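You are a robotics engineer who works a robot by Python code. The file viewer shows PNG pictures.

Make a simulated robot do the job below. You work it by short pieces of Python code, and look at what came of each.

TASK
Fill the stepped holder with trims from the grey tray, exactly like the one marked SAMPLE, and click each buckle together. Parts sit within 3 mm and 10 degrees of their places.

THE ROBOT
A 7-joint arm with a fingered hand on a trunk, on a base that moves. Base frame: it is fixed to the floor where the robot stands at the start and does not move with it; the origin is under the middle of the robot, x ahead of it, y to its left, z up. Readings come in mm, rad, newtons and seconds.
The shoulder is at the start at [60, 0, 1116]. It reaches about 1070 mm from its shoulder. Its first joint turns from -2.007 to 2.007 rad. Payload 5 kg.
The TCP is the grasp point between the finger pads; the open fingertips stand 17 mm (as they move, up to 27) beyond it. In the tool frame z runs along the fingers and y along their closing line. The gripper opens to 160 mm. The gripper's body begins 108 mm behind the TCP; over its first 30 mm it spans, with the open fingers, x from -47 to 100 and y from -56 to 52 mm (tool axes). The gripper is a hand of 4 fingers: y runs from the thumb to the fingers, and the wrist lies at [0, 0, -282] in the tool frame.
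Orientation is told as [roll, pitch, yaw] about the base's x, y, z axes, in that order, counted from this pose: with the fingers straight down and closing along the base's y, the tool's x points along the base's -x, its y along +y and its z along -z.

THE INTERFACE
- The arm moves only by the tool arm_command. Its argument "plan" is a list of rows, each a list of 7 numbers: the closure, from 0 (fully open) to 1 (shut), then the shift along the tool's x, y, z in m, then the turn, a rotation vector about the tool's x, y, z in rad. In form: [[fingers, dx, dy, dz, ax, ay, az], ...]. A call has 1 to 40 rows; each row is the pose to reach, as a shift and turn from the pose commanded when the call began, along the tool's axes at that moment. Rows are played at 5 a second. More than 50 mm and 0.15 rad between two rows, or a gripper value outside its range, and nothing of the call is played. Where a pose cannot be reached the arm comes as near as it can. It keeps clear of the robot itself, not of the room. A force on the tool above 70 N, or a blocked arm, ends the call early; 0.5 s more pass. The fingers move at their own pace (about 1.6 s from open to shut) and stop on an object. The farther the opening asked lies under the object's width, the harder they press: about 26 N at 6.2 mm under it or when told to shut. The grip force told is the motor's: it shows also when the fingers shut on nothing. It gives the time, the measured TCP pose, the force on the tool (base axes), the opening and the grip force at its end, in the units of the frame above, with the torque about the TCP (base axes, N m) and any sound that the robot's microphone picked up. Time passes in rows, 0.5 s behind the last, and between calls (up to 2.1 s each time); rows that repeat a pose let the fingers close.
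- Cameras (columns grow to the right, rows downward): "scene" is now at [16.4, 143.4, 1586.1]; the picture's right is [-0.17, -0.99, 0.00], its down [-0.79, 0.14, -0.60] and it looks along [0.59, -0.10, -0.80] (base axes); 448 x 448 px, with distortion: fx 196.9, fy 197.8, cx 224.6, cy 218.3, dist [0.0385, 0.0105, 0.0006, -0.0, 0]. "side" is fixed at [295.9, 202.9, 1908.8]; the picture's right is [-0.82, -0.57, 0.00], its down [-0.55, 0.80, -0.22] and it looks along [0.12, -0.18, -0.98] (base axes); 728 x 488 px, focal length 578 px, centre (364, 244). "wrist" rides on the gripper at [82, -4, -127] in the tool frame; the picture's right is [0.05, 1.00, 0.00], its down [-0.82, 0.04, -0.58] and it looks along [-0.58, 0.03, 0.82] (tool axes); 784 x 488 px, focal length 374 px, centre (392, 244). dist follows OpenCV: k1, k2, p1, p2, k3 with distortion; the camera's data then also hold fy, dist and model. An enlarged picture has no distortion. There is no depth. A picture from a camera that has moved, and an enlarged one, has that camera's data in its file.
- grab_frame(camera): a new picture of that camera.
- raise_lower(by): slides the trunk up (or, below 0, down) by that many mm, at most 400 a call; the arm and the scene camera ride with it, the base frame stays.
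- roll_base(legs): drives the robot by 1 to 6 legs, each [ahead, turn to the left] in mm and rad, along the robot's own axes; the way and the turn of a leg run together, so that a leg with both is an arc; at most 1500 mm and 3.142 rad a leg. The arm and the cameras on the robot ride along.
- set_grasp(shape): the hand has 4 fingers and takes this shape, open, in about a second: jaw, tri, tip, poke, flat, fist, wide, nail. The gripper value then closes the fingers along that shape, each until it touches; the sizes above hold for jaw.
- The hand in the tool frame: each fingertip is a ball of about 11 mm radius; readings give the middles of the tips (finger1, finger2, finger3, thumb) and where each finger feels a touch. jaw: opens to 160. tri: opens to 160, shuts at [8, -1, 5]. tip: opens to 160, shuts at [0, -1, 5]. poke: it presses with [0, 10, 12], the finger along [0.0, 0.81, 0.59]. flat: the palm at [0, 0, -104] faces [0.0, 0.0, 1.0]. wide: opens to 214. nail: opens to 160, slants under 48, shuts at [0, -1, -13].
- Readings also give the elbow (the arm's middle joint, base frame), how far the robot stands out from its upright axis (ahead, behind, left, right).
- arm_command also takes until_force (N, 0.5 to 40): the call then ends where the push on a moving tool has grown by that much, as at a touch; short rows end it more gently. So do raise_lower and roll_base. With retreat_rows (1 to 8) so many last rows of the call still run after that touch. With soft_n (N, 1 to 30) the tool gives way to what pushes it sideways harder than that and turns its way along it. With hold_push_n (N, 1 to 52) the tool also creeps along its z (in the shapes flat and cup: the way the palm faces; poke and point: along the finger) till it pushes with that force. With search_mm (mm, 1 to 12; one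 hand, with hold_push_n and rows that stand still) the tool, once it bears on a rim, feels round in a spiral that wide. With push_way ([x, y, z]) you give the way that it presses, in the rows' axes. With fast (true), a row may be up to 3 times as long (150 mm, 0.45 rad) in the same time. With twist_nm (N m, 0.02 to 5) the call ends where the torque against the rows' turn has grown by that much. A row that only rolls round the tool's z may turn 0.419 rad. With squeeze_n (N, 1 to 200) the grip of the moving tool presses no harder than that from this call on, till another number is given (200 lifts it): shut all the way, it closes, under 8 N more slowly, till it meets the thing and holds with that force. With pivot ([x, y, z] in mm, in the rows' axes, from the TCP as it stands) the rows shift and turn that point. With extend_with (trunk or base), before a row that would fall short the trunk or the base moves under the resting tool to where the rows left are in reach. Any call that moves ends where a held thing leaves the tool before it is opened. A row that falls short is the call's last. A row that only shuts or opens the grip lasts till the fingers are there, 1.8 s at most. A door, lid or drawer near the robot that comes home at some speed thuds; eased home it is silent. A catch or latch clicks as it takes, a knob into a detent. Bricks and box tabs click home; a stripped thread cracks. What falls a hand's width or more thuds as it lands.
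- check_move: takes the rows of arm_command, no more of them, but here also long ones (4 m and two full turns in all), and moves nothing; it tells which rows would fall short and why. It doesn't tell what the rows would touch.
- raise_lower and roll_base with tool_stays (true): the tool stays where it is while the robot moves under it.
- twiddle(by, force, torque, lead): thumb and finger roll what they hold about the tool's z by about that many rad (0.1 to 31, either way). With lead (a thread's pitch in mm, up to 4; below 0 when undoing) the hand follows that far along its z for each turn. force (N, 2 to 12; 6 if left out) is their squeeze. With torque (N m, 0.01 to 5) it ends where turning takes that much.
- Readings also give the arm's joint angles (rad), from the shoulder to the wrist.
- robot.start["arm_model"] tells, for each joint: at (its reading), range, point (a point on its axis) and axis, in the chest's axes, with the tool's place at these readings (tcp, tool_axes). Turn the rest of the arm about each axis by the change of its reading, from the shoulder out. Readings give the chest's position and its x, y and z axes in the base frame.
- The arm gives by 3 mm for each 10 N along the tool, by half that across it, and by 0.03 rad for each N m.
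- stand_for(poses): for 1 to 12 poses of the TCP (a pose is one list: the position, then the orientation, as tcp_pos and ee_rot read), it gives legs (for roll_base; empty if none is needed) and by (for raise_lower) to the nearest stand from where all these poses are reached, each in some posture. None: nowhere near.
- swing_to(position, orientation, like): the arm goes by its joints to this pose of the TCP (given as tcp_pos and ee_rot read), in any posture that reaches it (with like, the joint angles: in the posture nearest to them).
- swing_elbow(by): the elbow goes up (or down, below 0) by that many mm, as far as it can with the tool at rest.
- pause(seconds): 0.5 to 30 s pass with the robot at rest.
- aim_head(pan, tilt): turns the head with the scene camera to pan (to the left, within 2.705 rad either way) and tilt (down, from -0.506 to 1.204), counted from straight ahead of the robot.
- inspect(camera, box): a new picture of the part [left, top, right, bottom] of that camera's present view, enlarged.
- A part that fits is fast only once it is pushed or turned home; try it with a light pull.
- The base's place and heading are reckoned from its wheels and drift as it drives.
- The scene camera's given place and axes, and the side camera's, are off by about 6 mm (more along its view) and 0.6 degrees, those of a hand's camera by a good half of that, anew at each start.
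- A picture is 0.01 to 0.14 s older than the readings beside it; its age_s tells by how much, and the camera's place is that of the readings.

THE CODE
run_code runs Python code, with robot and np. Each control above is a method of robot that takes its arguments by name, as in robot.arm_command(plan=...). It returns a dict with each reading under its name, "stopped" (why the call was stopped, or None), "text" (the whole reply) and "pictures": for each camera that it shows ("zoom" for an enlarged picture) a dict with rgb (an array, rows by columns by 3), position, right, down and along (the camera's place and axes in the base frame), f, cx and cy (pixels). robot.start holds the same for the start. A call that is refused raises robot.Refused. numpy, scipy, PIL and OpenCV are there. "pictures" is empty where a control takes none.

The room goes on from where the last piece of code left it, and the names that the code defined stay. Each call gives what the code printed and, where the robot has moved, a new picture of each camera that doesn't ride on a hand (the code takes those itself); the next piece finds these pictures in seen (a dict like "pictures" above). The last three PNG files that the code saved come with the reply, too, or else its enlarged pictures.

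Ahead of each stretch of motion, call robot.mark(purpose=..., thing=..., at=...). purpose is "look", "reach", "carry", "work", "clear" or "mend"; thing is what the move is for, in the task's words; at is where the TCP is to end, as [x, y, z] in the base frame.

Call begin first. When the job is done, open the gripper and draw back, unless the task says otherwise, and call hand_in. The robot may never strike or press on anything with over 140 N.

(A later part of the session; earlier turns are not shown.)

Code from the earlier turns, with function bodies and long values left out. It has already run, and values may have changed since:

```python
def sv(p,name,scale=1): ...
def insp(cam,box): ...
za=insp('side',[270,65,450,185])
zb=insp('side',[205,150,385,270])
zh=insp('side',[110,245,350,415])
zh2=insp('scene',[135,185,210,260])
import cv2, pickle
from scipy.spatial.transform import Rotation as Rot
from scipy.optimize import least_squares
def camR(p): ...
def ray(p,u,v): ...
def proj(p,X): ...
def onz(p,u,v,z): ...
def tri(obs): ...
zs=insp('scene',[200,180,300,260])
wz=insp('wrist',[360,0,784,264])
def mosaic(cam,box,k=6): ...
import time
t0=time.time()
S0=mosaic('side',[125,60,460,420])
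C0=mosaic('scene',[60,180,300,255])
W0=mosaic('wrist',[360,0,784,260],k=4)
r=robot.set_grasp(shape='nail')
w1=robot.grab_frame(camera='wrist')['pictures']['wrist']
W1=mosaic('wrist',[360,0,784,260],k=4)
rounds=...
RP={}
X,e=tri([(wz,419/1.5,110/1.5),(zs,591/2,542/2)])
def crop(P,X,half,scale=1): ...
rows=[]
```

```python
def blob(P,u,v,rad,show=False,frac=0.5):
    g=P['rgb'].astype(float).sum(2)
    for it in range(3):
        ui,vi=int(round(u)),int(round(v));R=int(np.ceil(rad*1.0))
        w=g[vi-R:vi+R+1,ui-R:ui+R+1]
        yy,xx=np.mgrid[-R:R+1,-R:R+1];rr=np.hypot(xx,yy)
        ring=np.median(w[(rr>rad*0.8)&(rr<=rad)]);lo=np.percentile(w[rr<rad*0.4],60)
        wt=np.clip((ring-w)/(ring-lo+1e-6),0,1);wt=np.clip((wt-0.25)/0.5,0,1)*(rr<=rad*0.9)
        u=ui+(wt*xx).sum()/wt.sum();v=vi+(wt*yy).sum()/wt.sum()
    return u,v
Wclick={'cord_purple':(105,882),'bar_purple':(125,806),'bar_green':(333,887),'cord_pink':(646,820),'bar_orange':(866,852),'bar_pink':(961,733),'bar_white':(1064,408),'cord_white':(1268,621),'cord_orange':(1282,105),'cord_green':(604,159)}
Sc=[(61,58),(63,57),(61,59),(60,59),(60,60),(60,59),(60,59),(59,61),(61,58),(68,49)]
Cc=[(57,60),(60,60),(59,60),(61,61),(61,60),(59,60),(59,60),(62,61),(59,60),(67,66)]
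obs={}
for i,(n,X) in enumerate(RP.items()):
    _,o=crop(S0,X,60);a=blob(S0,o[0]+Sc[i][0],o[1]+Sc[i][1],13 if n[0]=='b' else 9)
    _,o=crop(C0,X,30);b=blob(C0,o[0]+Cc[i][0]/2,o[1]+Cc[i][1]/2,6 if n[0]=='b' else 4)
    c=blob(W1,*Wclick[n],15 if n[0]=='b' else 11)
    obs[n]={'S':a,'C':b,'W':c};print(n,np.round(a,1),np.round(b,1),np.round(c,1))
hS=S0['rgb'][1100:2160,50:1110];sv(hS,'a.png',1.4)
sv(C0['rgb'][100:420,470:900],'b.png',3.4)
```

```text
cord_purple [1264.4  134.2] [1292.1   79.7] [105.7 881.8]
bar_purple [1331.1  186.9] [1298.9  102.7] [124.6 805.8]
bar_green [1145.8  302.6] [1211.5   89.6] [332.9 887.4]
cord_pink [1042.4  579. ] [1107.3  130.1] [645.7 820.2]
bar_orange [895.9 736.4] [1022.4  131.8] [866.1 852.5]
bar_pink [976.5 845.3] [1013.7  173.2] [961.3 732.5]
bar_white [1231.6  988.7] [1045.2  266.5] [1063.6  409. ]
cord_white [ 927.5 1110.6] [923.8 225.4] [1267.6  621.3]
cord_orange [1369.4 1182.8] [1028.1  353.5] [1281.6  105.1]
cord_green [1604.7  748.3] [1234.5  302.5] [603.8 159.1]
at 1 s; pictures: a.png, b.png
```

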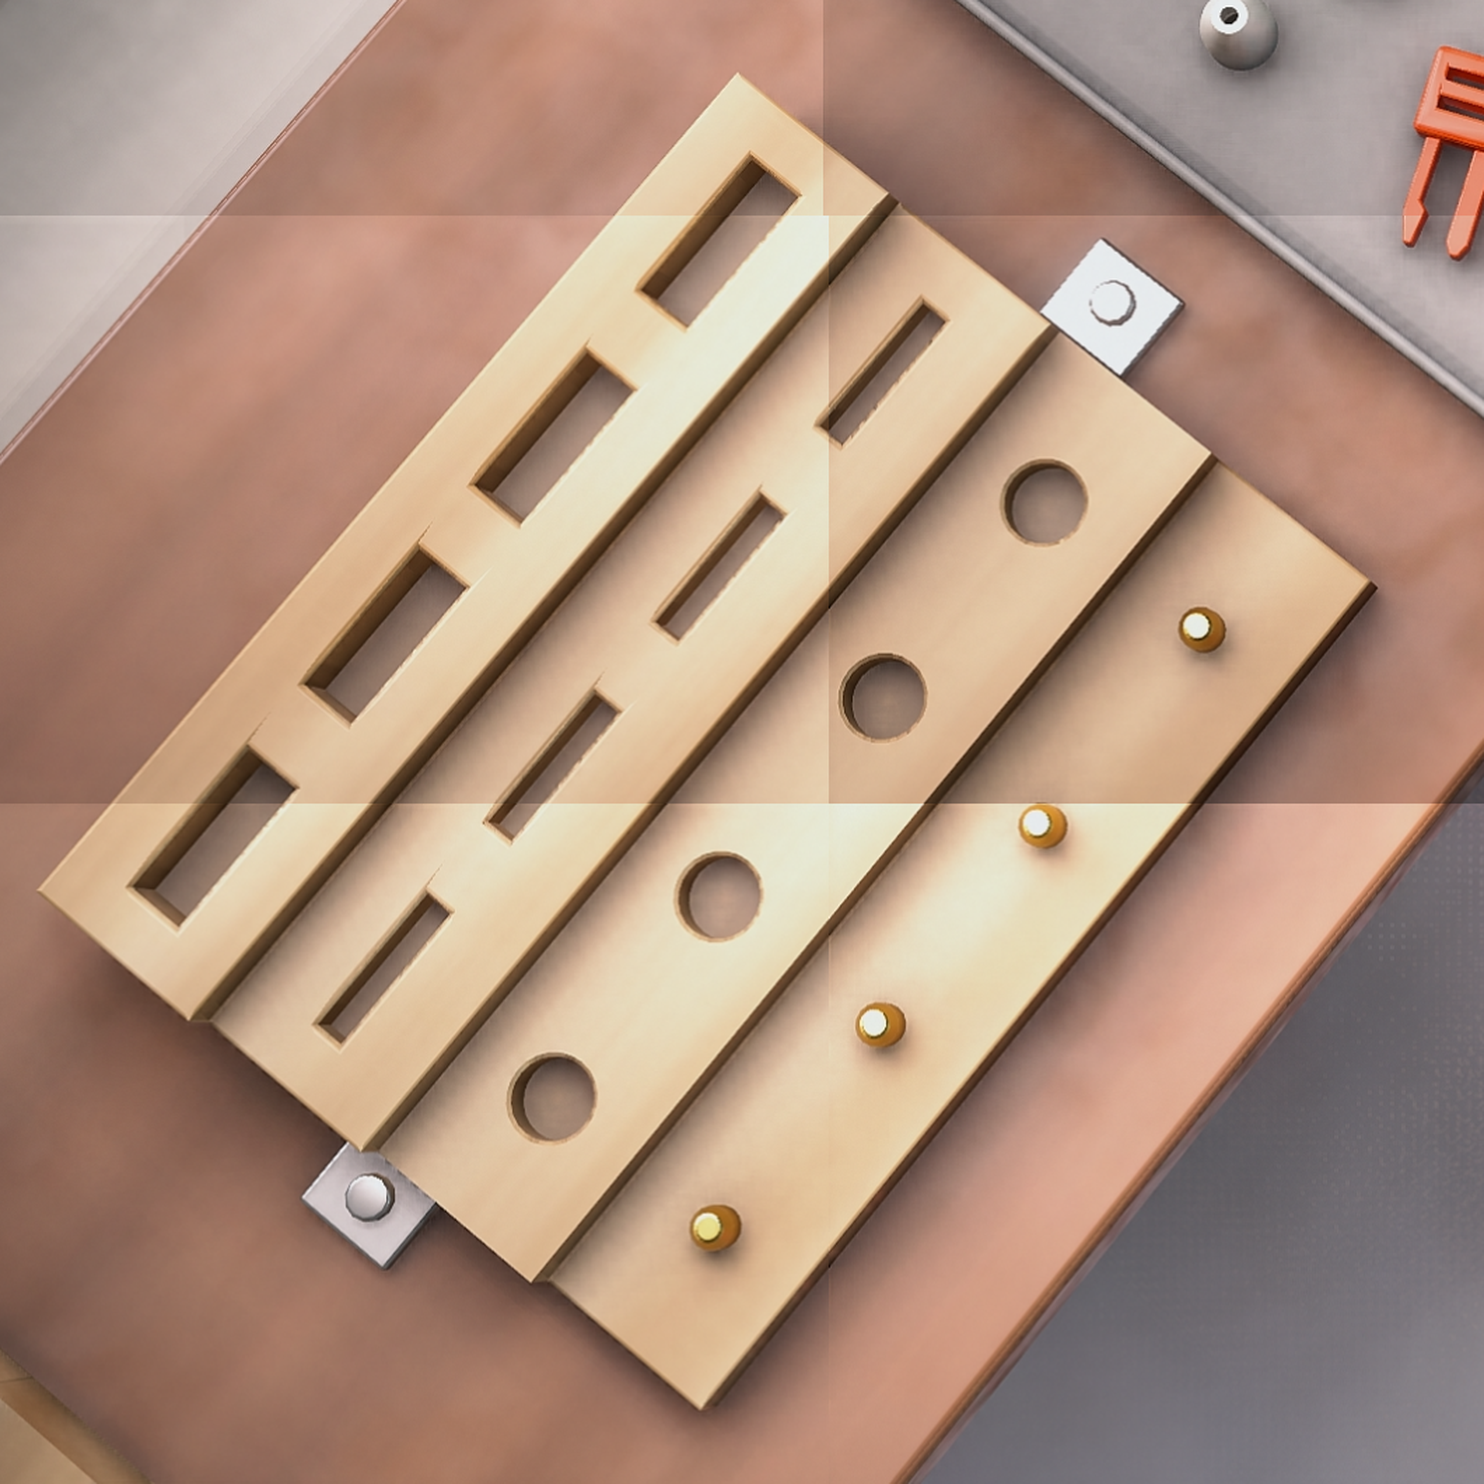

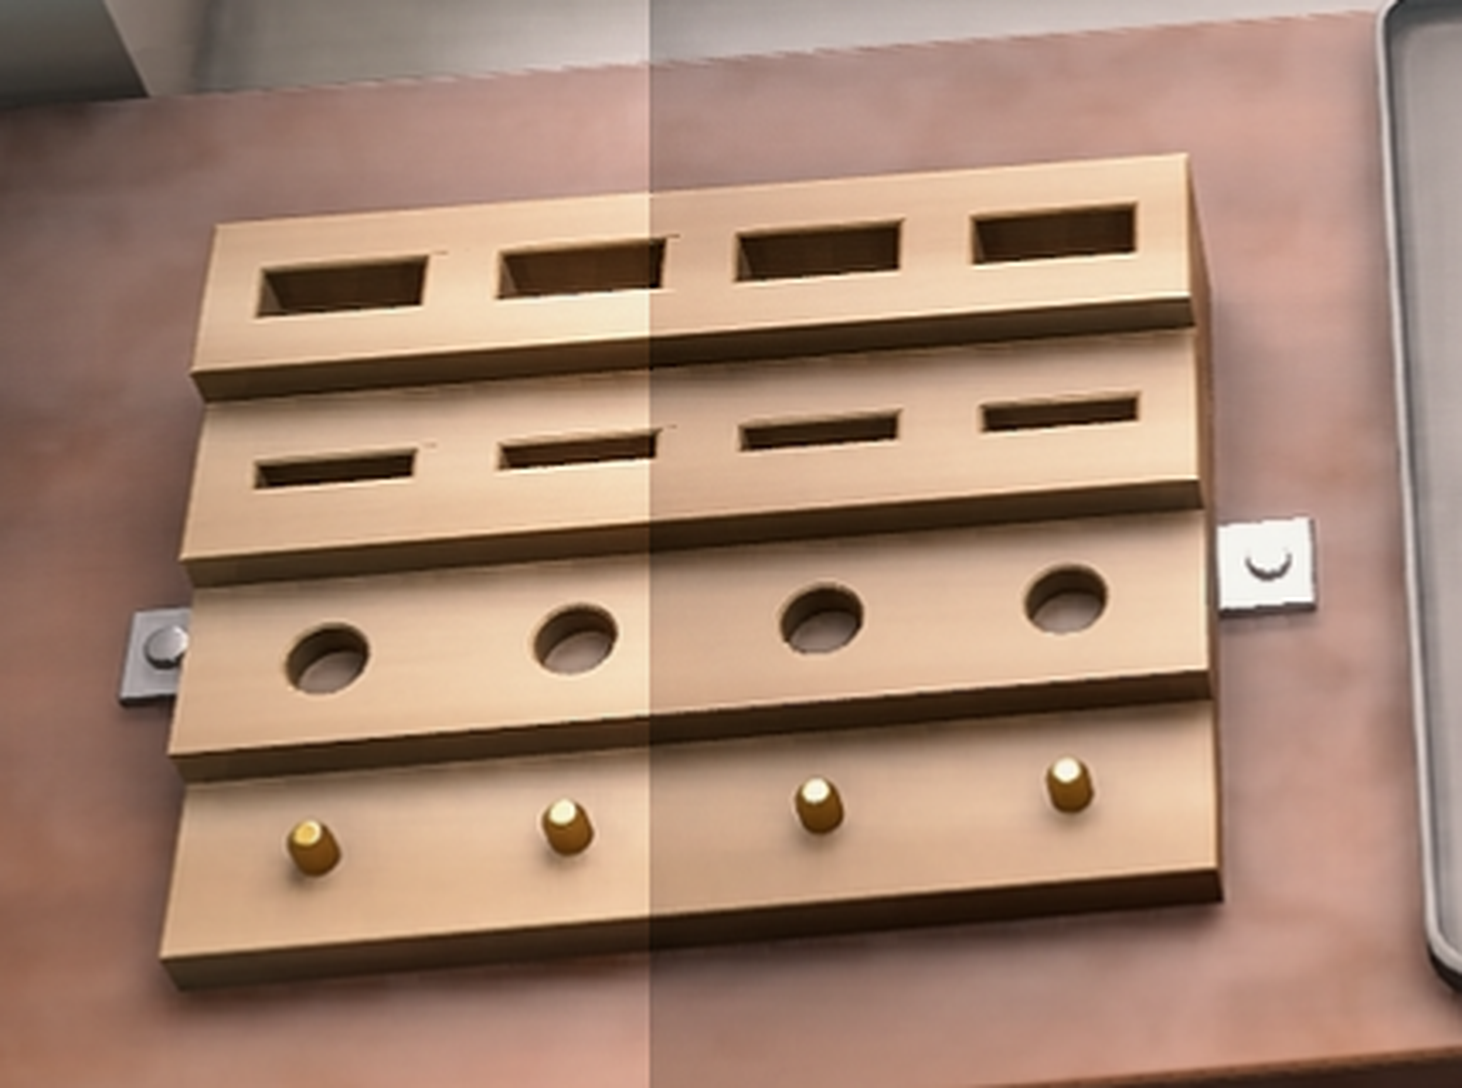

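```python
def cS(a,b): return ((a+.5)/1.4-.5+50,(b+.5)/1.4-.5+1100)
def cC(a,b): return ((a+.5)/3.4-.5+470,(b+.5)/3.4-.5+100)
# holder params
HN=['hx','hy','yaw','L','D','z1','z2','z3','z4','zt','p','u1','u2','u3','u4','s1l','s1w','s2l','s2w','zp']
H0=dict(hx=548,hy=284,yaw=-0.06,L=108,D=43,z1=897,z2=887,z3=877,z4=867,zt=853,p=52,u1=64,u2=21,u3=-21,u4=-64,s1l=19,s1w=7.5,s2l=18,s2w=4,zp=876)
def hpt(H,key):
    k=key[0]
    if k=='c': # corner: edge index 0(back)..4(front), level, side
        _,e,lev,s=key; u=H['D']*(2-e);v=s*H['L'];z=H[lev]
    elif k=='s':
        _,row,col,su,sv_=key;u=H['u%d'%row]+su*H['s%dw'%row];v=(1.5-col)*H['p']+sv_*H['s%dl'%row];z=H['z%d'%row]
    elif k=='h': u=H['u3'];v=(1.5-key[1])*H['p'];z=H['z3']
    elif k=='p': u=H['u4'];v=(1.5-key[1])*H['p'];z=H['zp']
    elif k=='pb': u=H['u4'];v=(1.5-key[1])*H['p'];z=H['z4']
    return hw(H,u,v,z)
def hw(H,u,v,z):
    c,s=np.cos(H['yaw']),np.sin(H['yaw'])
    return np.array([H['hx']+c*u-s*v,H['hy']+s*u+c*v,z])
HS={('c',0,'z1',-1):(738,73),('c',0,'z1',1):(38,889),('c',1,'z1',-1):(889,194),('c',1,'z1',1):(190,1019),('c',2,'z2',-1):(1048,322),('c',2,'z2',1):(363,1149),('c',3,'z3',-1):(1209,453),('c',3,'z3',1):(532,1281),('c',4,'z4',-1):(1369,580),('c',4,'z4',1):(701,1409)}
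sl={(1,3):[(751,151),(803,195),(688,331),(635,289)],(1,2):[(587,343),(639,387),(521,527),(468,484)],(1,1):[(419,540),(472,584),(352,725),(299,684)],(1,0):[(247,743),(301,786),(180,931),(126,888)],
(2,3):[(922,295),(950,320),(840,449),(813,426)],(2,2):[(760,488),(789,513),(678,644),(650,621)],(2,1):[(595,686),(624,710),(511,845),(482,822)],(2,0):[(427,888),(455,911),(340,1049),(312,1025)]}
for (r_,c_),q in sl.items():
    for (su,sv_),pt in zip([(1,-1),(-1,-1),(-1,1),(1,1)],q): HS[('s',r_,c_,su,sv_)]=pt
for c_,pt in zip([3,2,1,0],[(1044,502),(882,698),(719,896),(552,1098)]):HS[('h',c_)]=pt
for c_,pt in zip([3,2,1,0],[(1197,626),(1037,823),(874,1023),(708,1227)]):HS[('p',c_)]=pt
HC={('c',0,'z1',1):(216,225),('c',0,'z1',-1):(1187,153),('c',1,'z1',1):(192,372),('c',1,'z1',-1):(1191,296),('c',2,'z2',1):(180,560),('c',2,'z2',-1):(1199,479),('c',3,'z3',1):(168,755),('c',3,'z3',-1):(1208,669),('c',4,'z4',1):(160,959),('c',4,'z4',-1):(1217,868),('c',4,'zt',-1):(1223,902),('c',4,'zt',1):(178,991),
('c',1,'z2',-1):(1195,326),('c',1,'z2',1):(205,402),('c',2,'z3',-1):(1203,508),('c',2,'z3',1):(194,588),('c',3,'z4',-1):(1212,698),('c',3,'z4',1):(185,784)}
for c_,pt in enumerate([(327,657),(575,638),(821,618),(1066,598)]):HC[('h',c_)]=pt
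for c_,pt in enumerate([(309,832),(564,811),(816,790),(1067,770)]):HC[('p',c_)]=pt
for (r_,c_),q in {(1,0):[(259,268),(429,255),(424,306),(254,319)],(1,3):[(971,214),(1138,202),(1138,253),(971,266)],(2,0):[(255,463),(417,449),(415,477),(253,491)],(2,3):[(979,404),(1140,392),(1140,421),(979,434)]}.items():
    for (su,sv_),pt in zip([(1,1),(1,-1),(-1,-1),(-1,1)],q): HC[('s',r_,c_,su,sv_)]=pt
def corr(P,e):
    """camera with an error e (shift in camera axes mm, turn in camera axes rad) put right"""
    R=camR(P);Q=dict(P);Q['position']=P['position']+R.T@e[:3]
    R2=Rot.from_rotvec(e[3:6]).as_matrix().T@R
    Q['right'],Q['down'],Q['along']=R2
    return Q
names=list(RP)
def unpack(x):
    E={'S':x[0:6],'C':x[6:12],'W':x[12:18]};H=dict(zip(HN,x[18:18+len(HN)]));k=18+len(HN)
    zb_,zc_=x[k:k+2];xy=x[k+2:].reshape(-1,2)
    return E,H,{n:np.r_[xy[i],zb_ if n[0]=='b' else zc_] for i,n in enumerate(names)}
def res(x):
    E,H,Pn=unpack(x);cs={'S':corr(S0,E['S']),'C':corr(C0,E['C']),'W':corr(W1,E['W'])};r=[]
    for n in names:
        for c in 'SCW': r+=list((proj(cs[c],Pn[n])[0]-obs[n][c])/0.5)
    for k,pt in HS.items(): r+=list((proj(cs['S'],hpt(H,k))[0]-cS(*pt))/1.0)
    for k,pt in HC.items(): r+=list((proj(cs['C'],hpt(H,k))[0]-cC(*pt))/0.6)
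    for c,(a,b) in {'S':(4,0.006),'C':(4,0.006),'W':(2,0.0035)}.items():
        r+=list(E[c][:3]/np.array([a,a,a*1.5]))+list(E[c][3:]/b)
    return np.array(r)
x0=np.r_[np.zeros(18),[H0[k] for k in HN],874,872,np.array([RP[n][:2] for n in names]).ravel()]
sol=least_squares(res,x0,x_scale='jac');E,H,Pn=unpack(sol.x)
np.set_printoptions(suppress=True,precision=3,linewidth=160)
print(np.sqrt(np.mean(sol.fun**2)),np.abs(sol.fun).max());print(E);print({k:round(v,3) for k,v in H.items()})
for n in Pn:print(n,Pn[n].round(1))
sd=np.sqrt(np.diag(np.linalg.inv(sol.jac.T@sol.jac)));print(sd)
```

```text
0.5291633683382871 2.052192956933021
{'S': array([-1.673,  0.465,  2.335,  0.   , -0.001, -0.002]), 'C': array([ 0.489, -2.96 , -4.408,  0.001, -0.004, -0.01 ]), 'W': array([-0.081, -0.805,  0.253,  0.001, -0.007, -0.001])}
{'hx': np.float64(549.65), 'hy': np.float64(286.214), 'yaw': np.float64(-0.06), 'L': np.float64(107.868), 'D': np.float64(42.098), 'z1': np.float64(902.895), 'z2': np.float64(892.266), 'z3': np.float64(881.645), 'z4': np.float64(869.79), 'zt': np.float64(856.056), 'p': np.float64(52.047), 'u1': np.float64(63.26), 'u2': np.float64(21.046), 'u3': np.float64(-21.134), 'u4': np.float64(-62.944), 's1l': np.float64(18.462), 's1w': np.float64(7.297), 's2l': np.float64(17.51), 's2w': np.float64(3.932), 'zp': np.float64(878.975)}
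cord_purple [ 657.9 -220.4  879.4]
bar_purple [ 628.2 -215.8  883.4]
bar_green [ 653.8 -149.2  883.4]
cord_pink [627.1 -55.9 879.4]
bar_orange [632.7  12.8 883.4]
bar_pink [591.3  26.9 883.4]
bar_white [500.4  19.5 883.4]
cord_white [555.  102.4 879.4]
cord_orange [431.9  44.5 879.4]
cord_green [ 450.5 -110.   879.4]
[2.794 2.616 4.291 0.002 0.002 0.003 2.377 2.5   3.36  0.002 0.002 0.002 1.852 1.796 2.67  0.002 0.002 0.002 2.848 3.254 0.003 0.74  0.293 4.122 4.179 4.241
 4.317 4.415 0.358 0.447 0.19  0.224 0.477 0.142 0.087 0.136 0.075 4.276 4.208 4.232 3.288 2.135 3.115 2.088 3.232 2.001 3.091 1.983 3.113 2.121 2.909 2.118
 2.521 2.02  2.78  2.356 2.325 2.06  2.342 1.801]
at 1 s; pictures: none, as the robot has not moved
```

```python
cS0,cC0,cW1=corr(S0,E['S']),corr(C0,E['C']),corr(W1,E['W'])
def ortho(P,c,z,half=35,res=6,ang=0):
    """top view about c at height z; picture up = direction ang, picture left = ang+90"""
    n=int(2*half*res);g=(np.arange(n)-(n-1)/2)/res
    A,B=np.meshgrid(-g,-g,indexing='ij')
    ca,sa=np.cos(ang),np.sin(ang)
    X=np.stack([c[0]+A*ca-B*sa,c[1]+A*sa+B*ca,np.full_like(A,z)],-1).reshape(-1,3)
    uv=proj(P,X).astype(np.float32).reshape(n,n,2)
    return cv2.remap(P['rgb'],uv[...,0],uv[...,1],cv2.INTER_CUBIC)
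ZT=859.0
full=ortho(cS0,(550,-50),865,half=200,res=3.5)
for k in range(-200,201,50):
    a=int(700-k*3.5);cv2.line(full,(0,a),(20,a),(0,0,255),2);cv2.putText(full,str(550+k),(22,a+5),0,0.6,(0,0,255),2)
    cv2.line(full,(a,0),(a,20),(0,0,255),2);cv2.putText(full,str(-50+k),(a-20,40),0,0.6,(0,0,255),2)
sv(full,'a.png')
```

```text
at 1 s; pictures: a.png
```

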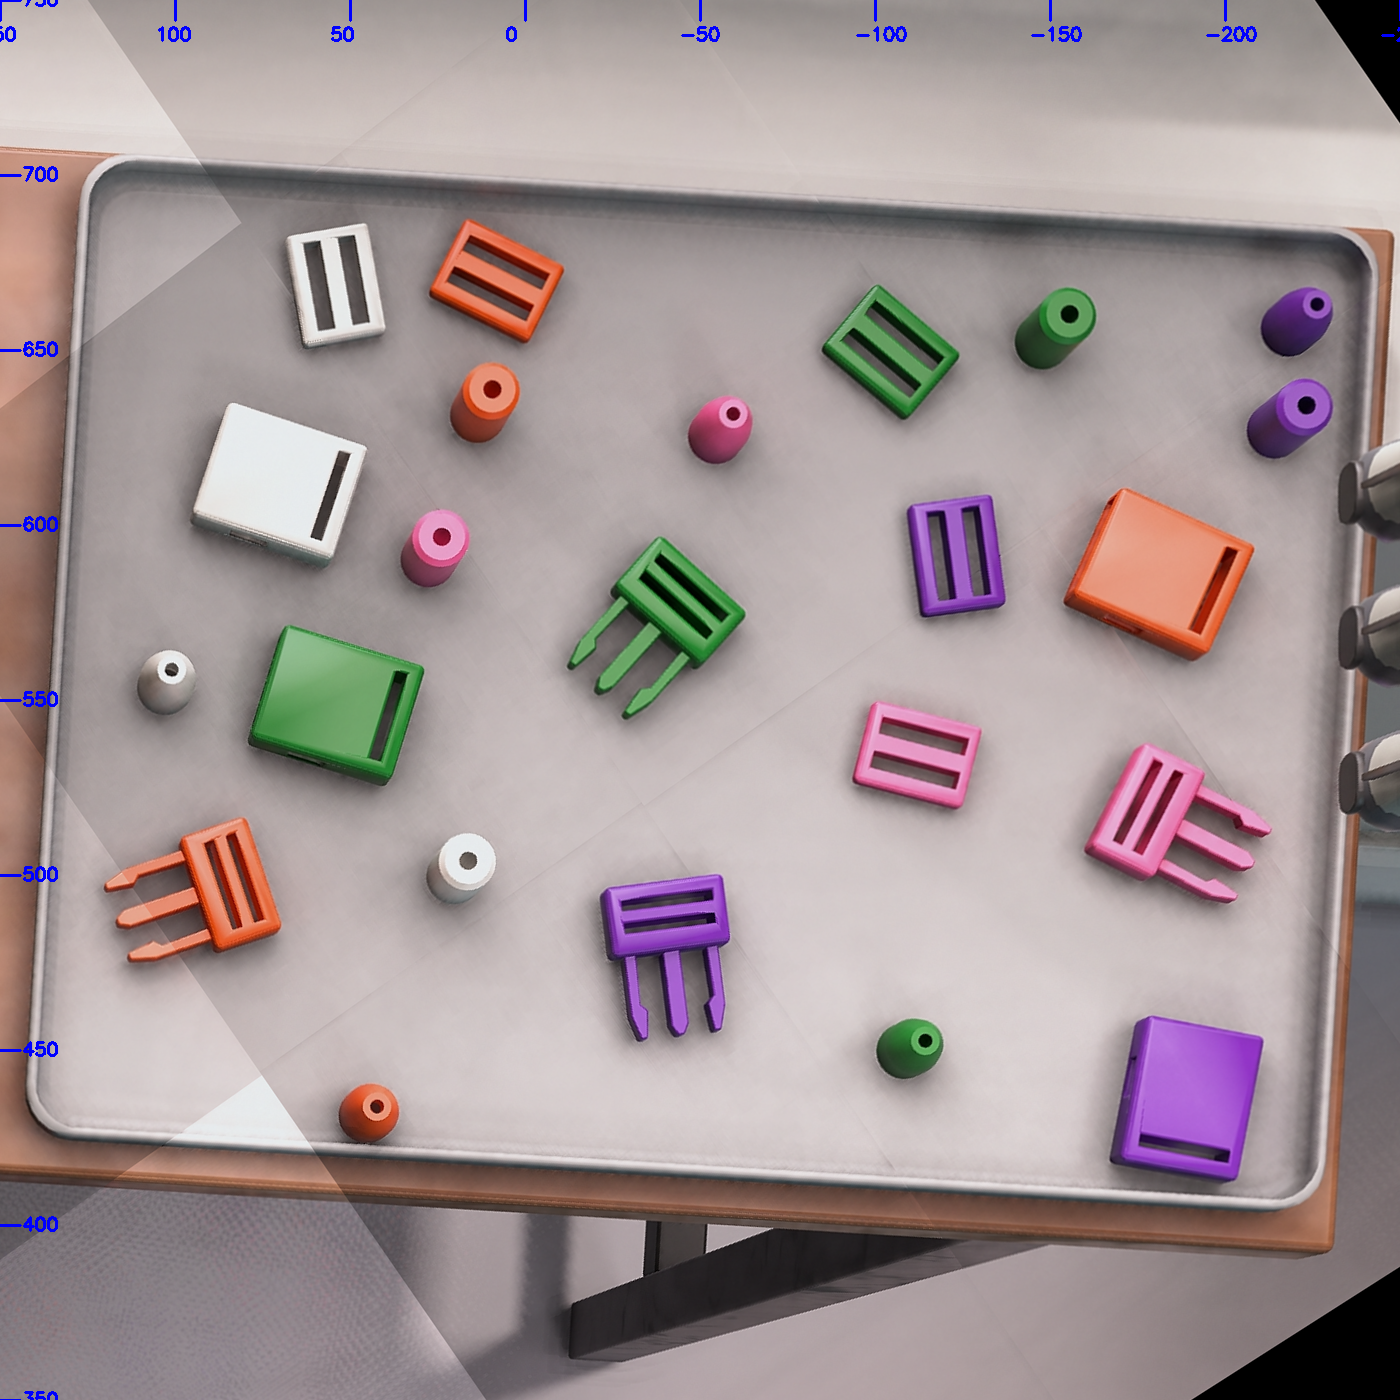

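```python
from scipy.spatial import ConvexHull
from scipy.ndimage import map_coordinates, gaussian_filter1d
def fib(n):
    i=np.arange(n)+.5;ph=np.arccos(1-2*i/n);th=np.pi*(1+5**.5)*i
    return np.stack([np.cos(th)*np.sin(ph),np.sin(th)*np.sin(ph),np.cos(ph)],1)
SPH=np.vstack([fib(160),np.eye(3),-np.eye(3)])
SG=np.array([[a,b,c] for a in(-1,1) for b in(-1,1) for c in(-1,1)])
def rbox(h,r):
    h=np.array(h,float)
    return np.vstack([s*(h-r)+r*SPH[(SPH*s>=-1e-9).all(1)] for s in SG])
def Rz(a): return Rot.from_rotvec([0,0,a]).as_matrix()
def hull_samples(uv,step):
    h=ConvexHull(uv);V=uv[h.vertices];V2=np.roll(V,-1,0);d=V2-V;l=np.hypot(*d.T);s=np.r_[0,np.cumsum(l)]
    t=np.arange(0,s[-1],step);i=np.searchsorted(s,t,'right')-1
    p=V[i]+d[i]*((t-s[i])/l[i])[:,None];n=np.stack([d[i,1],-d[i,0]],1)/l[i][:,None]
    return p,n
def feat(P,kind):
    key='_f'+kind
    if key not in P:
        im=P['rgb'].astype(np.float32)
        if kind=='sat': f=(im.max(2)-im.min(2))/(im.max(2)+25)*255
        elif kind=='lum': f=im.mean(2)
        P[key]=cv2.GaussianBlur(f,(0,0),0.8)
    return P[key]
def edges(P,pts,kind,rng,step=3,thr=6,sign=1):
    p,n=hull_samples(proj(P,pts),step);t=np.arange(-rng,rng+.01,.5)
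    q=p[:,None]+n[:,None]*t[None,:,None]
    if kind=='rgb':
        g=0
        for c in range(3):
            v=map_coordinates(P['rgb'][...,c].astype(np.float32),[q[...,1],q[...,0]],order=1,mode='nearest');g=g+gaussian_filter1d(v,2,axis=1,order=1)**2
        g=2*np.sqrt(g)
    else:
        v=map_coordinates(feat(P,kind),[q[...,1],q[...,0]],order=1,mode='nearest');g=-2*gaussian_filter1d(v,2,axis=1,order=1)
        g=g*sign if sign else np.abs(g)
    k=(g*np.exp(-0.5*(t/(rng*1.2))**2)).argmax(1);ii=np.arange(len(p));kk=np.clip(k,1,len(t)-2)
    a,b,c=g[ii,kk-1],g[ii,kk],g[ii,kk+1];off=np.clip(0.5*(a-c)/(a-2*b+c-1e-9),-1,1)*.5
    Hh,Ww=P['rgb'].shape[:2]
    ok=(b>thr)&(k==kk)&(p[:,0]>rng)&(p[:,1]>rng)&(p[:,0]<Ww-rng)&(p[:,1]<Hh-rng)
    return (p+n*(t[kk]+off)[:,None])[ok],n[ok]
def sres(P,pts,e,n): return (proj(P,pts)@n.T).max(0)-(e*n).sum(1)
def draw(P,pts,im=None,col=(0,255,255),o=(0,0),s=1):
    uv=(proj(P,pts)-o+.5)*s-.5;V=uv[ConvexHull(uv).vertices]
    cv2.polylines(im,[np.round(V*16).astype(np.int32)],True,col,1,cv2.LINE_AA,4)
def px2(a,b): return np.array([550+(700-b)/3.5,-50+(700-a)/3.5])
def ang(a,b): d=px2(*b)-px2(*a);return np.arctan2(d[1],d[0])
# centre, heading of the end that goes up
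FP={'so_white':[*px2(279,485),ang((345,505),(212,462))],'so_green':[*px2(336,706),ang((405,726),(268,684))],'so_orange':[*px2(1159,574),ang((1226,602),(1092,545))],'so_purple':[*px2(1186,1098),ang((1175,1175),(1203,1025))],
'pl_orange':[*px2(231,885),ang((117,921),(231,885))],'pl_green':[*px2(678,603),ang((597,692),(678,603))],'pl_purple':[*px2(665,917),ang((679,1036),(665,917))],'pl_pink':[*px2(1145,812),ang((1253,862),(1145,812))],
'sl_white':[*px2(335,285),ang((378,277),(294,292))],'sl_orange':[*px2(497,281),ang((478,318),(515,241))],'sl_green':[*px2(890,351),ang((863,383),(918,319))],'sl_purple':[*px2(956,556),ang((999,551),(913,561))],'sl_pink':[*px2(917,755),ang((908,797),(927,713))]}
FP={k:np.array(v) for k,v in FP.items()}
DIM={'so':np.array([20,17.2,6,1.5]),'pl':np.array([10,17.2,5,1.5]),'sl':np.array([12,16.3,2.5,1.2])}
def flatpts(pose,dim,zt): return rbox(dim[:3],dim[3])@Rz(pose[2]).T+[pose[0],pose[1],zt+dim[2]]
fn=list(FP)
def unp(x): return x[0],{k:x[1+4*i:5+4*i] for i,k in enumerate(DIM)},{n:x[13+3*i:16+3*i] for i,n in enumerate(fn)}
x=np.r_[ZT,np.concatenate(list(DIM.values())),np.concatenate(list(FP.values()))]
for rng in [10,6,4,3]:
    zt,D_,F_=unp(x);ED=[]
    for n in fn:
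        for P,k in [(cS0,1),(cW1,1),(cC0,.5)]:
            e,nn=edges(P,flatpts(F_[n],D_[n[:2]],zt),'rgb' if 'white' in n else 'sat',max(2,rng*k),step=5*k)
            ED.append((n,P,e,nn))
    def rf(x):
        zt,D_,F_=unp(x);pts={n:flatpts(F_[n],D_[n[:2]],zt) for n in fn}
        return np.concatenate([sres(P,pts[n],e,nn)*(0.3 if 'white' in n else 1) for n,P,e,nn in ED])
    s_=least_squares(rf,x,loss='cauchy',f_scale=0.7,x_scale='jac',max_nfev=15);x=s_.x
zt,D_,F_=unp(x);print(zt,D_,np.median(np.abs(s_.fun)))
for n in fn:print(n,F_[n][:2],np.degrees(F_[n][2]))
rows=[]
for P,h,s in [(cS0,100,1),(cW1,125,.8)]:
    r_=[]
    for n in fn:
        c,o=crop(P,[*F_[n][:2],zt+4],h,s);c=c.copy();draw(P,flatpts(F_[n],D_[n[:2]],zt),c,o=o,s=s);r_.append(c)
    r_.append(r_[0]*0);rows+=[np.hstack(r_[:7]),np.hstack(r_[7:])]
sv(np.vstack(rows),'a.png')
```

```text
859.6651203279441 {'so': array([20.824, 16.844,  5.978,  1.845]), 'pl': array([ 9.956, 16.952,  5.023,  2.075]), 'sl': array([11.947, 16.033,  2.718,  1.973])} 0.2765148288299315
so_white [611.394  70.516] 71.8221543662618
so_green [548.357  54.118] 73.26186272027755
so_orange [ 585.722 -180.715] 68.87757830164851
so_purple [ 435.93  -188.797] -10.713412644310088
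pl_orange [497.169  84.284] -73.61166032849344
pl_green [577.895 -43.768] -42.24040777215316
pl_purple [487.997 -40.134] 6.773849250137105
pl_pink [ 518.213 -177.168] 66.4340967465389
sl_white [669.593  53.641] 100.99596520161877
sl_orange [670.741   7.657] -28.579685366756625
sl_green [ 650.464 -105.232] -41.10283485228594
sl_purple [ 591.962 -124.064] 96.87219626020624
sl_pink [ 534.983 -112.772] -15.67344374741961
at 1 s; pictures: a.png
```

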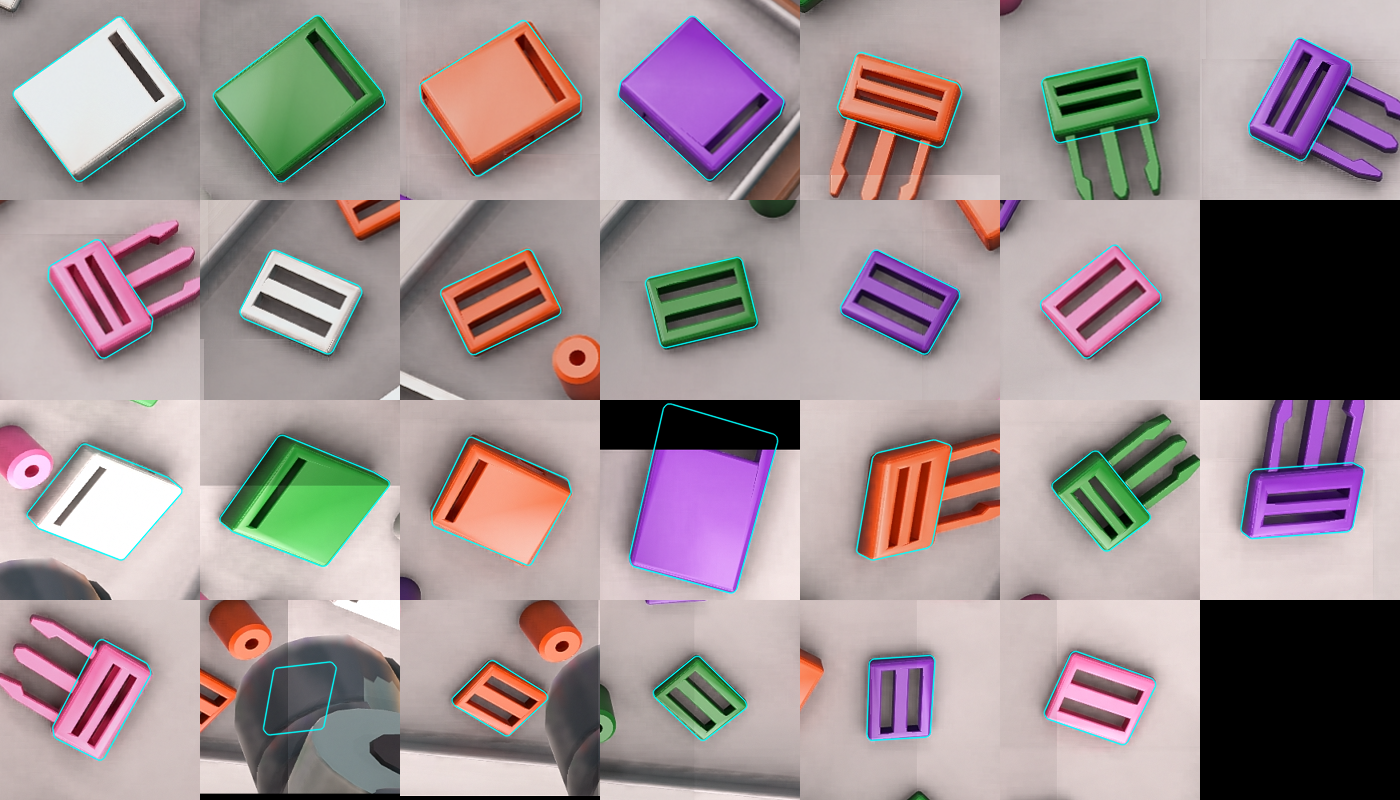

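```python
SS=mosaic('side',[0,365,180,488]);cSS=corr(SS,E['S'])
sv(SS,'a.png',1.3)
sv(C0['rgb'][30:410,40:460],'b.png',3.4)
sv(np.hstack([cv2.resize(seen['scene']['rgb'],(896,896),interpolation=cv2.INTER_CUBIC)]),'c.png')
```

```text
at 1 s; pictures: a.png, b.png, c.png
```

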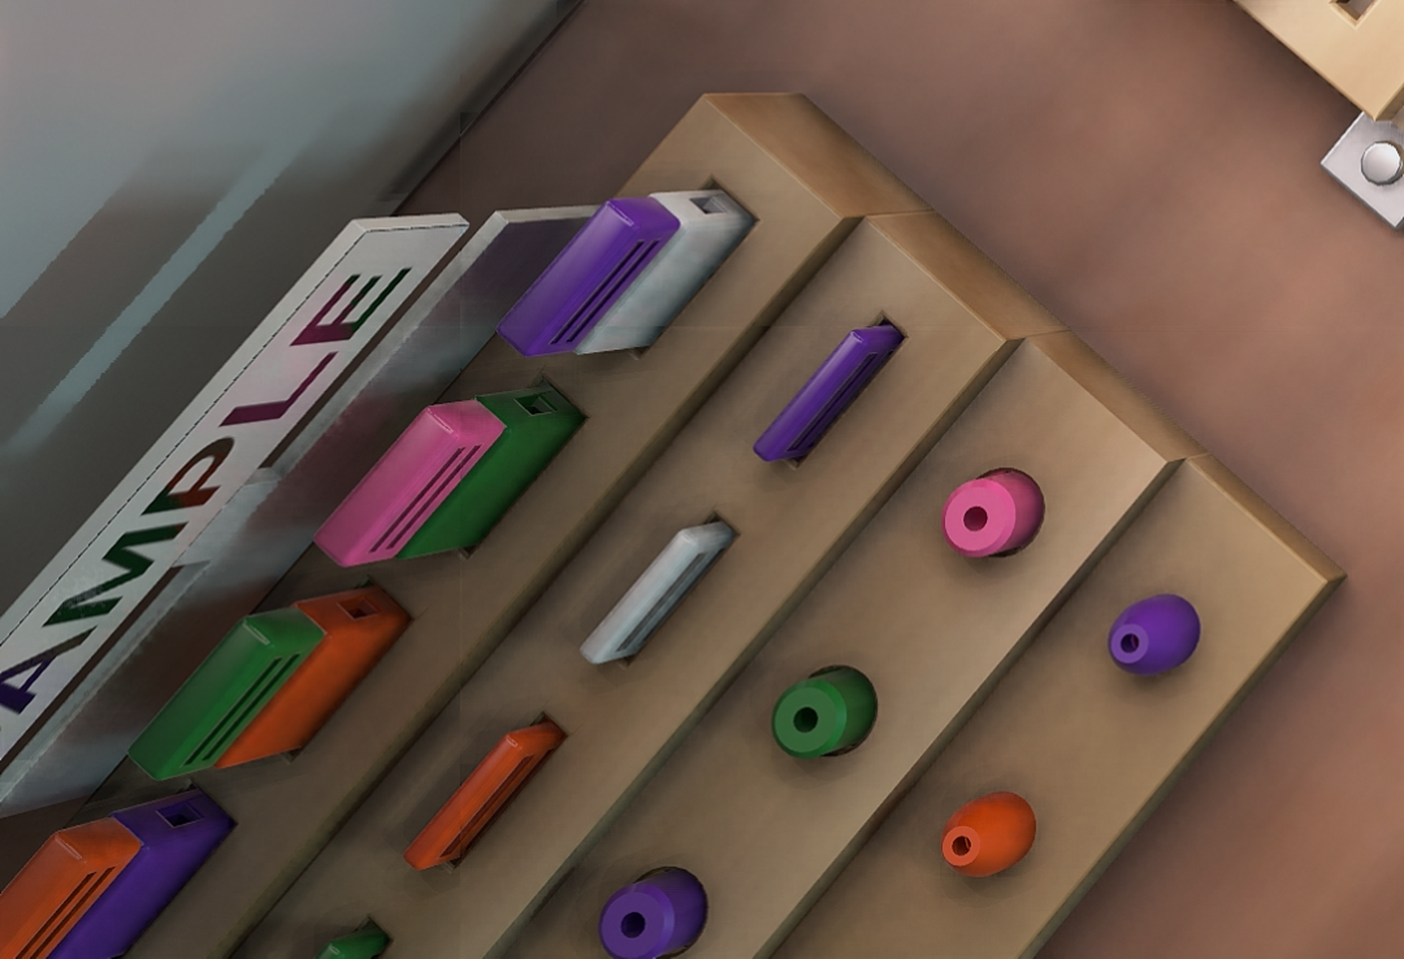

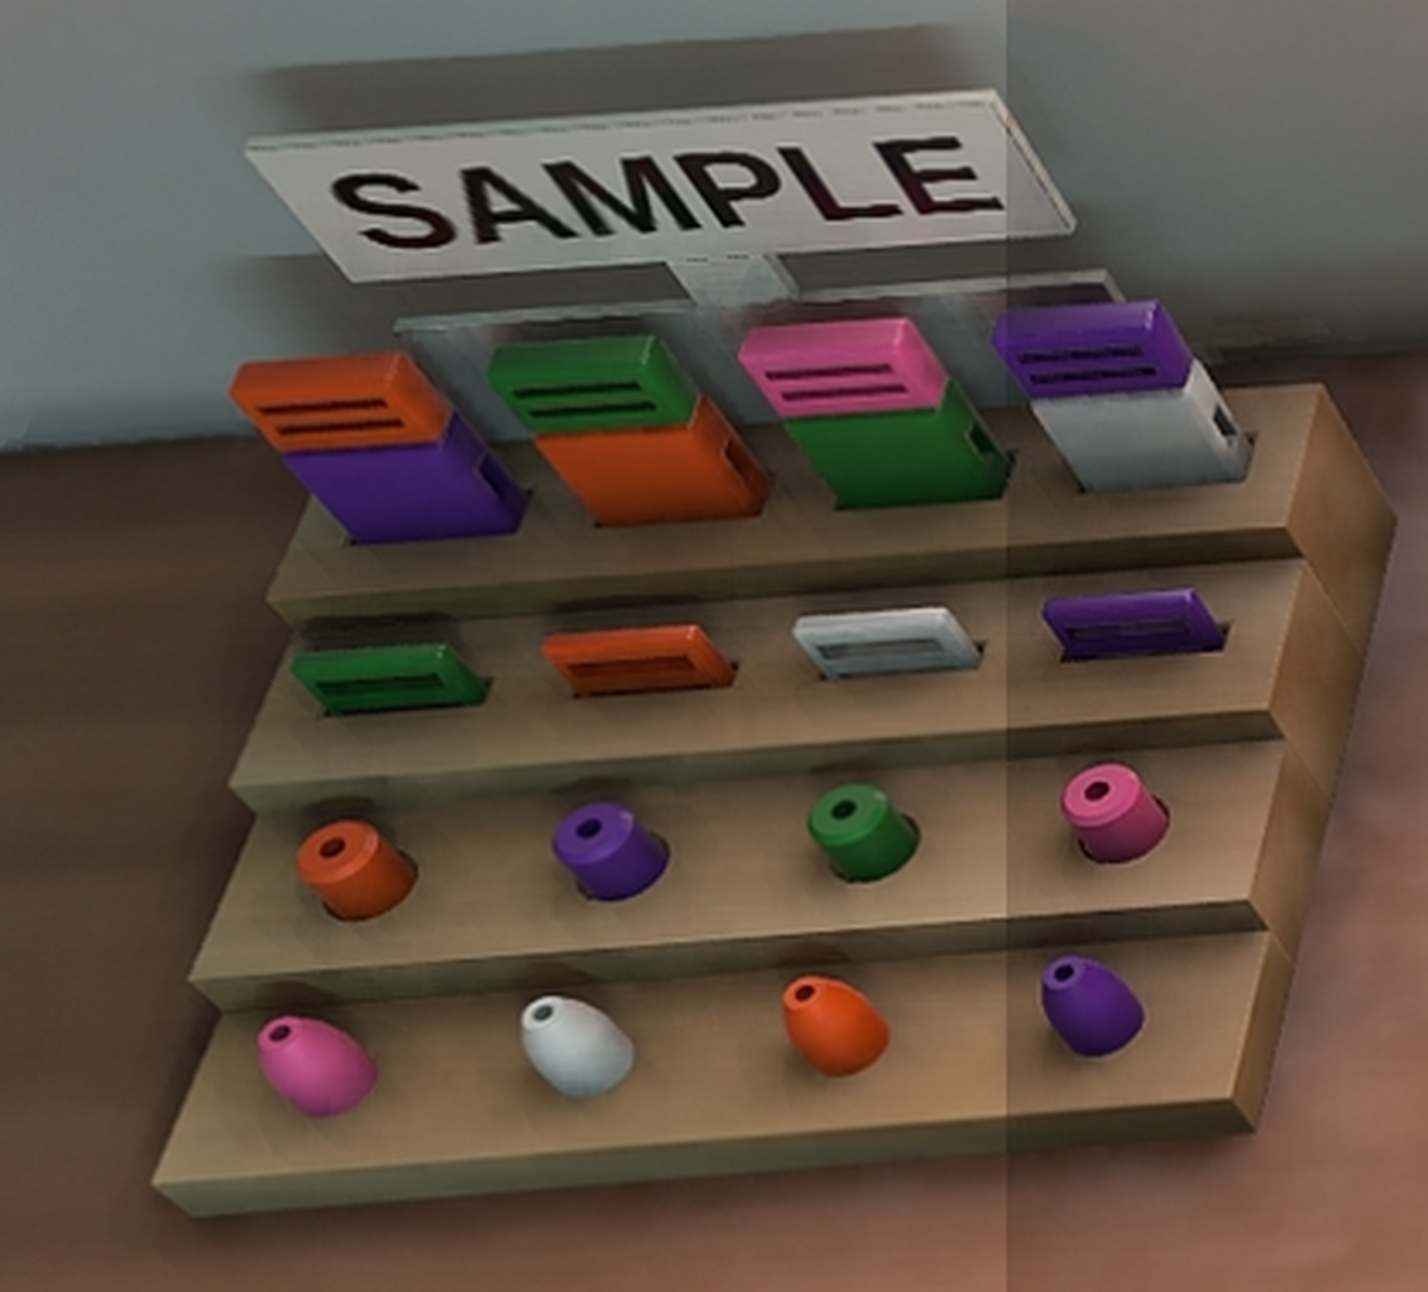

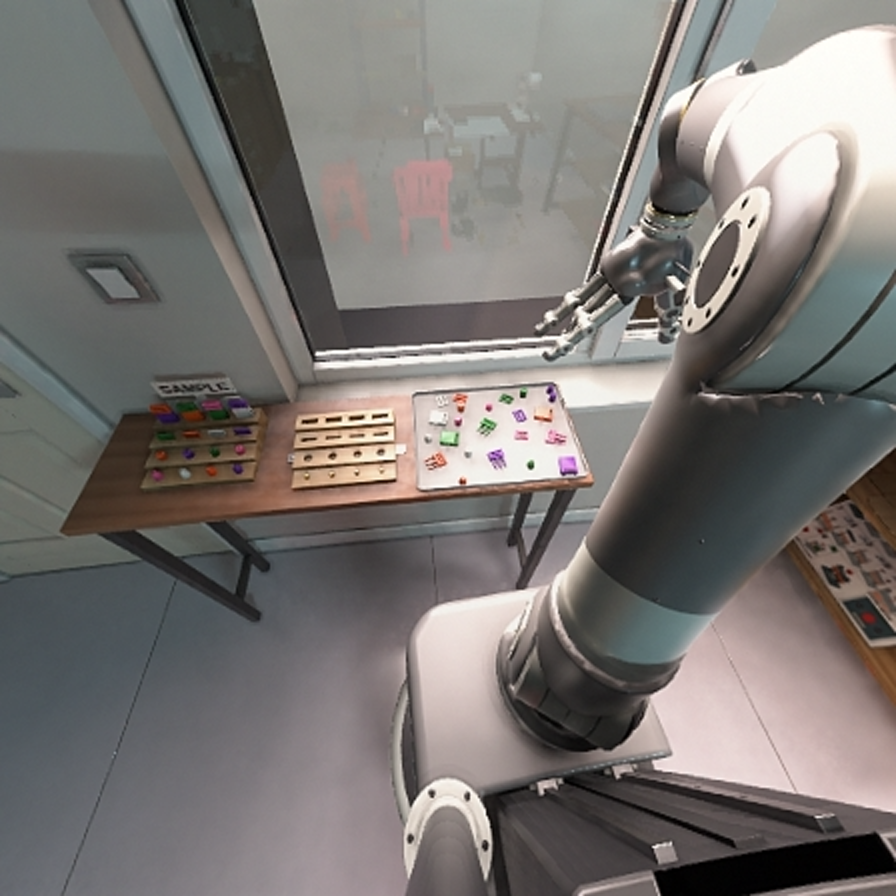

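```python
def T2(a,b): 
    X,e=tri([(cSS,(a[0]+.5)/1.3-.5,(a[1]+.5)/1.3-.5),(cC0,(b[0]+.5)/3.4-.5+40,(b[1]+.5)/3.4-.5+30)]);return X.round(1),round(e[0],1)
for n,a,b in [('top BR',(705,93),(1323,384)),('top FR',(843,217),(1286,527)),('r2 FR',(1006,340),(1268,709)),('r3 FR',(1168,461),(1248,899)),('r4 FR',(1330,579),(1232,1098)),
 ('socket top FR',(686,224),(1186,387)),('plug top FR',(640,226),(1150,328)),('plug top mid',(568,278),(1077,321)),('slider top mid',(812,392),(1120,599)),('barrel',(975,517),(1097,791)),('cord',(1129,642),(1063,972))]:
    print(n,T2(a,b))
wa=insp('side',[0,60,330,281]);wb=insp('scene',[135,130,345,240]);wc=insp('wrist',[200,100,700,411])
sv(wa,'a.png',1.6);sv(wb,'b.png',2.4);sv(wc,'c.png',1.4)
```

```text
top BR (array([676.8, 470.2, 902.6]), np.float64(0.3))
top FR (array([635.4, 473.3, 902.3]), np.float64(0.3))
r2 FR (array([593.1, 475.8, 891.8]), np.float64(0.3))
r3 FR (array([550.8, 478.4, 881.3]), np.float64(0.1))
r4 FR (array([508.7, 480.6, 869.5]), np.float64(0.0))
socket top FR (array([651. , 484.6, 933.5]), np.float64(0.3))
plug top FR (array([651.9, 485.1, 951.6]), np.float64(0.3))
plug top mid (array([657.8, 501.6, 950.2]), np.float64(0.4))
slider top mid (array([615.5, 503.4, 907.7]), np.float64(0.2))
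barrel (array([574.2, 507.3, 894.6]), np.float64(0.1))
cord (array([532. , 509.9, 889.3]), np.float64(0.0))
at 1 s; pictures: a.png, b.png, c.png
```

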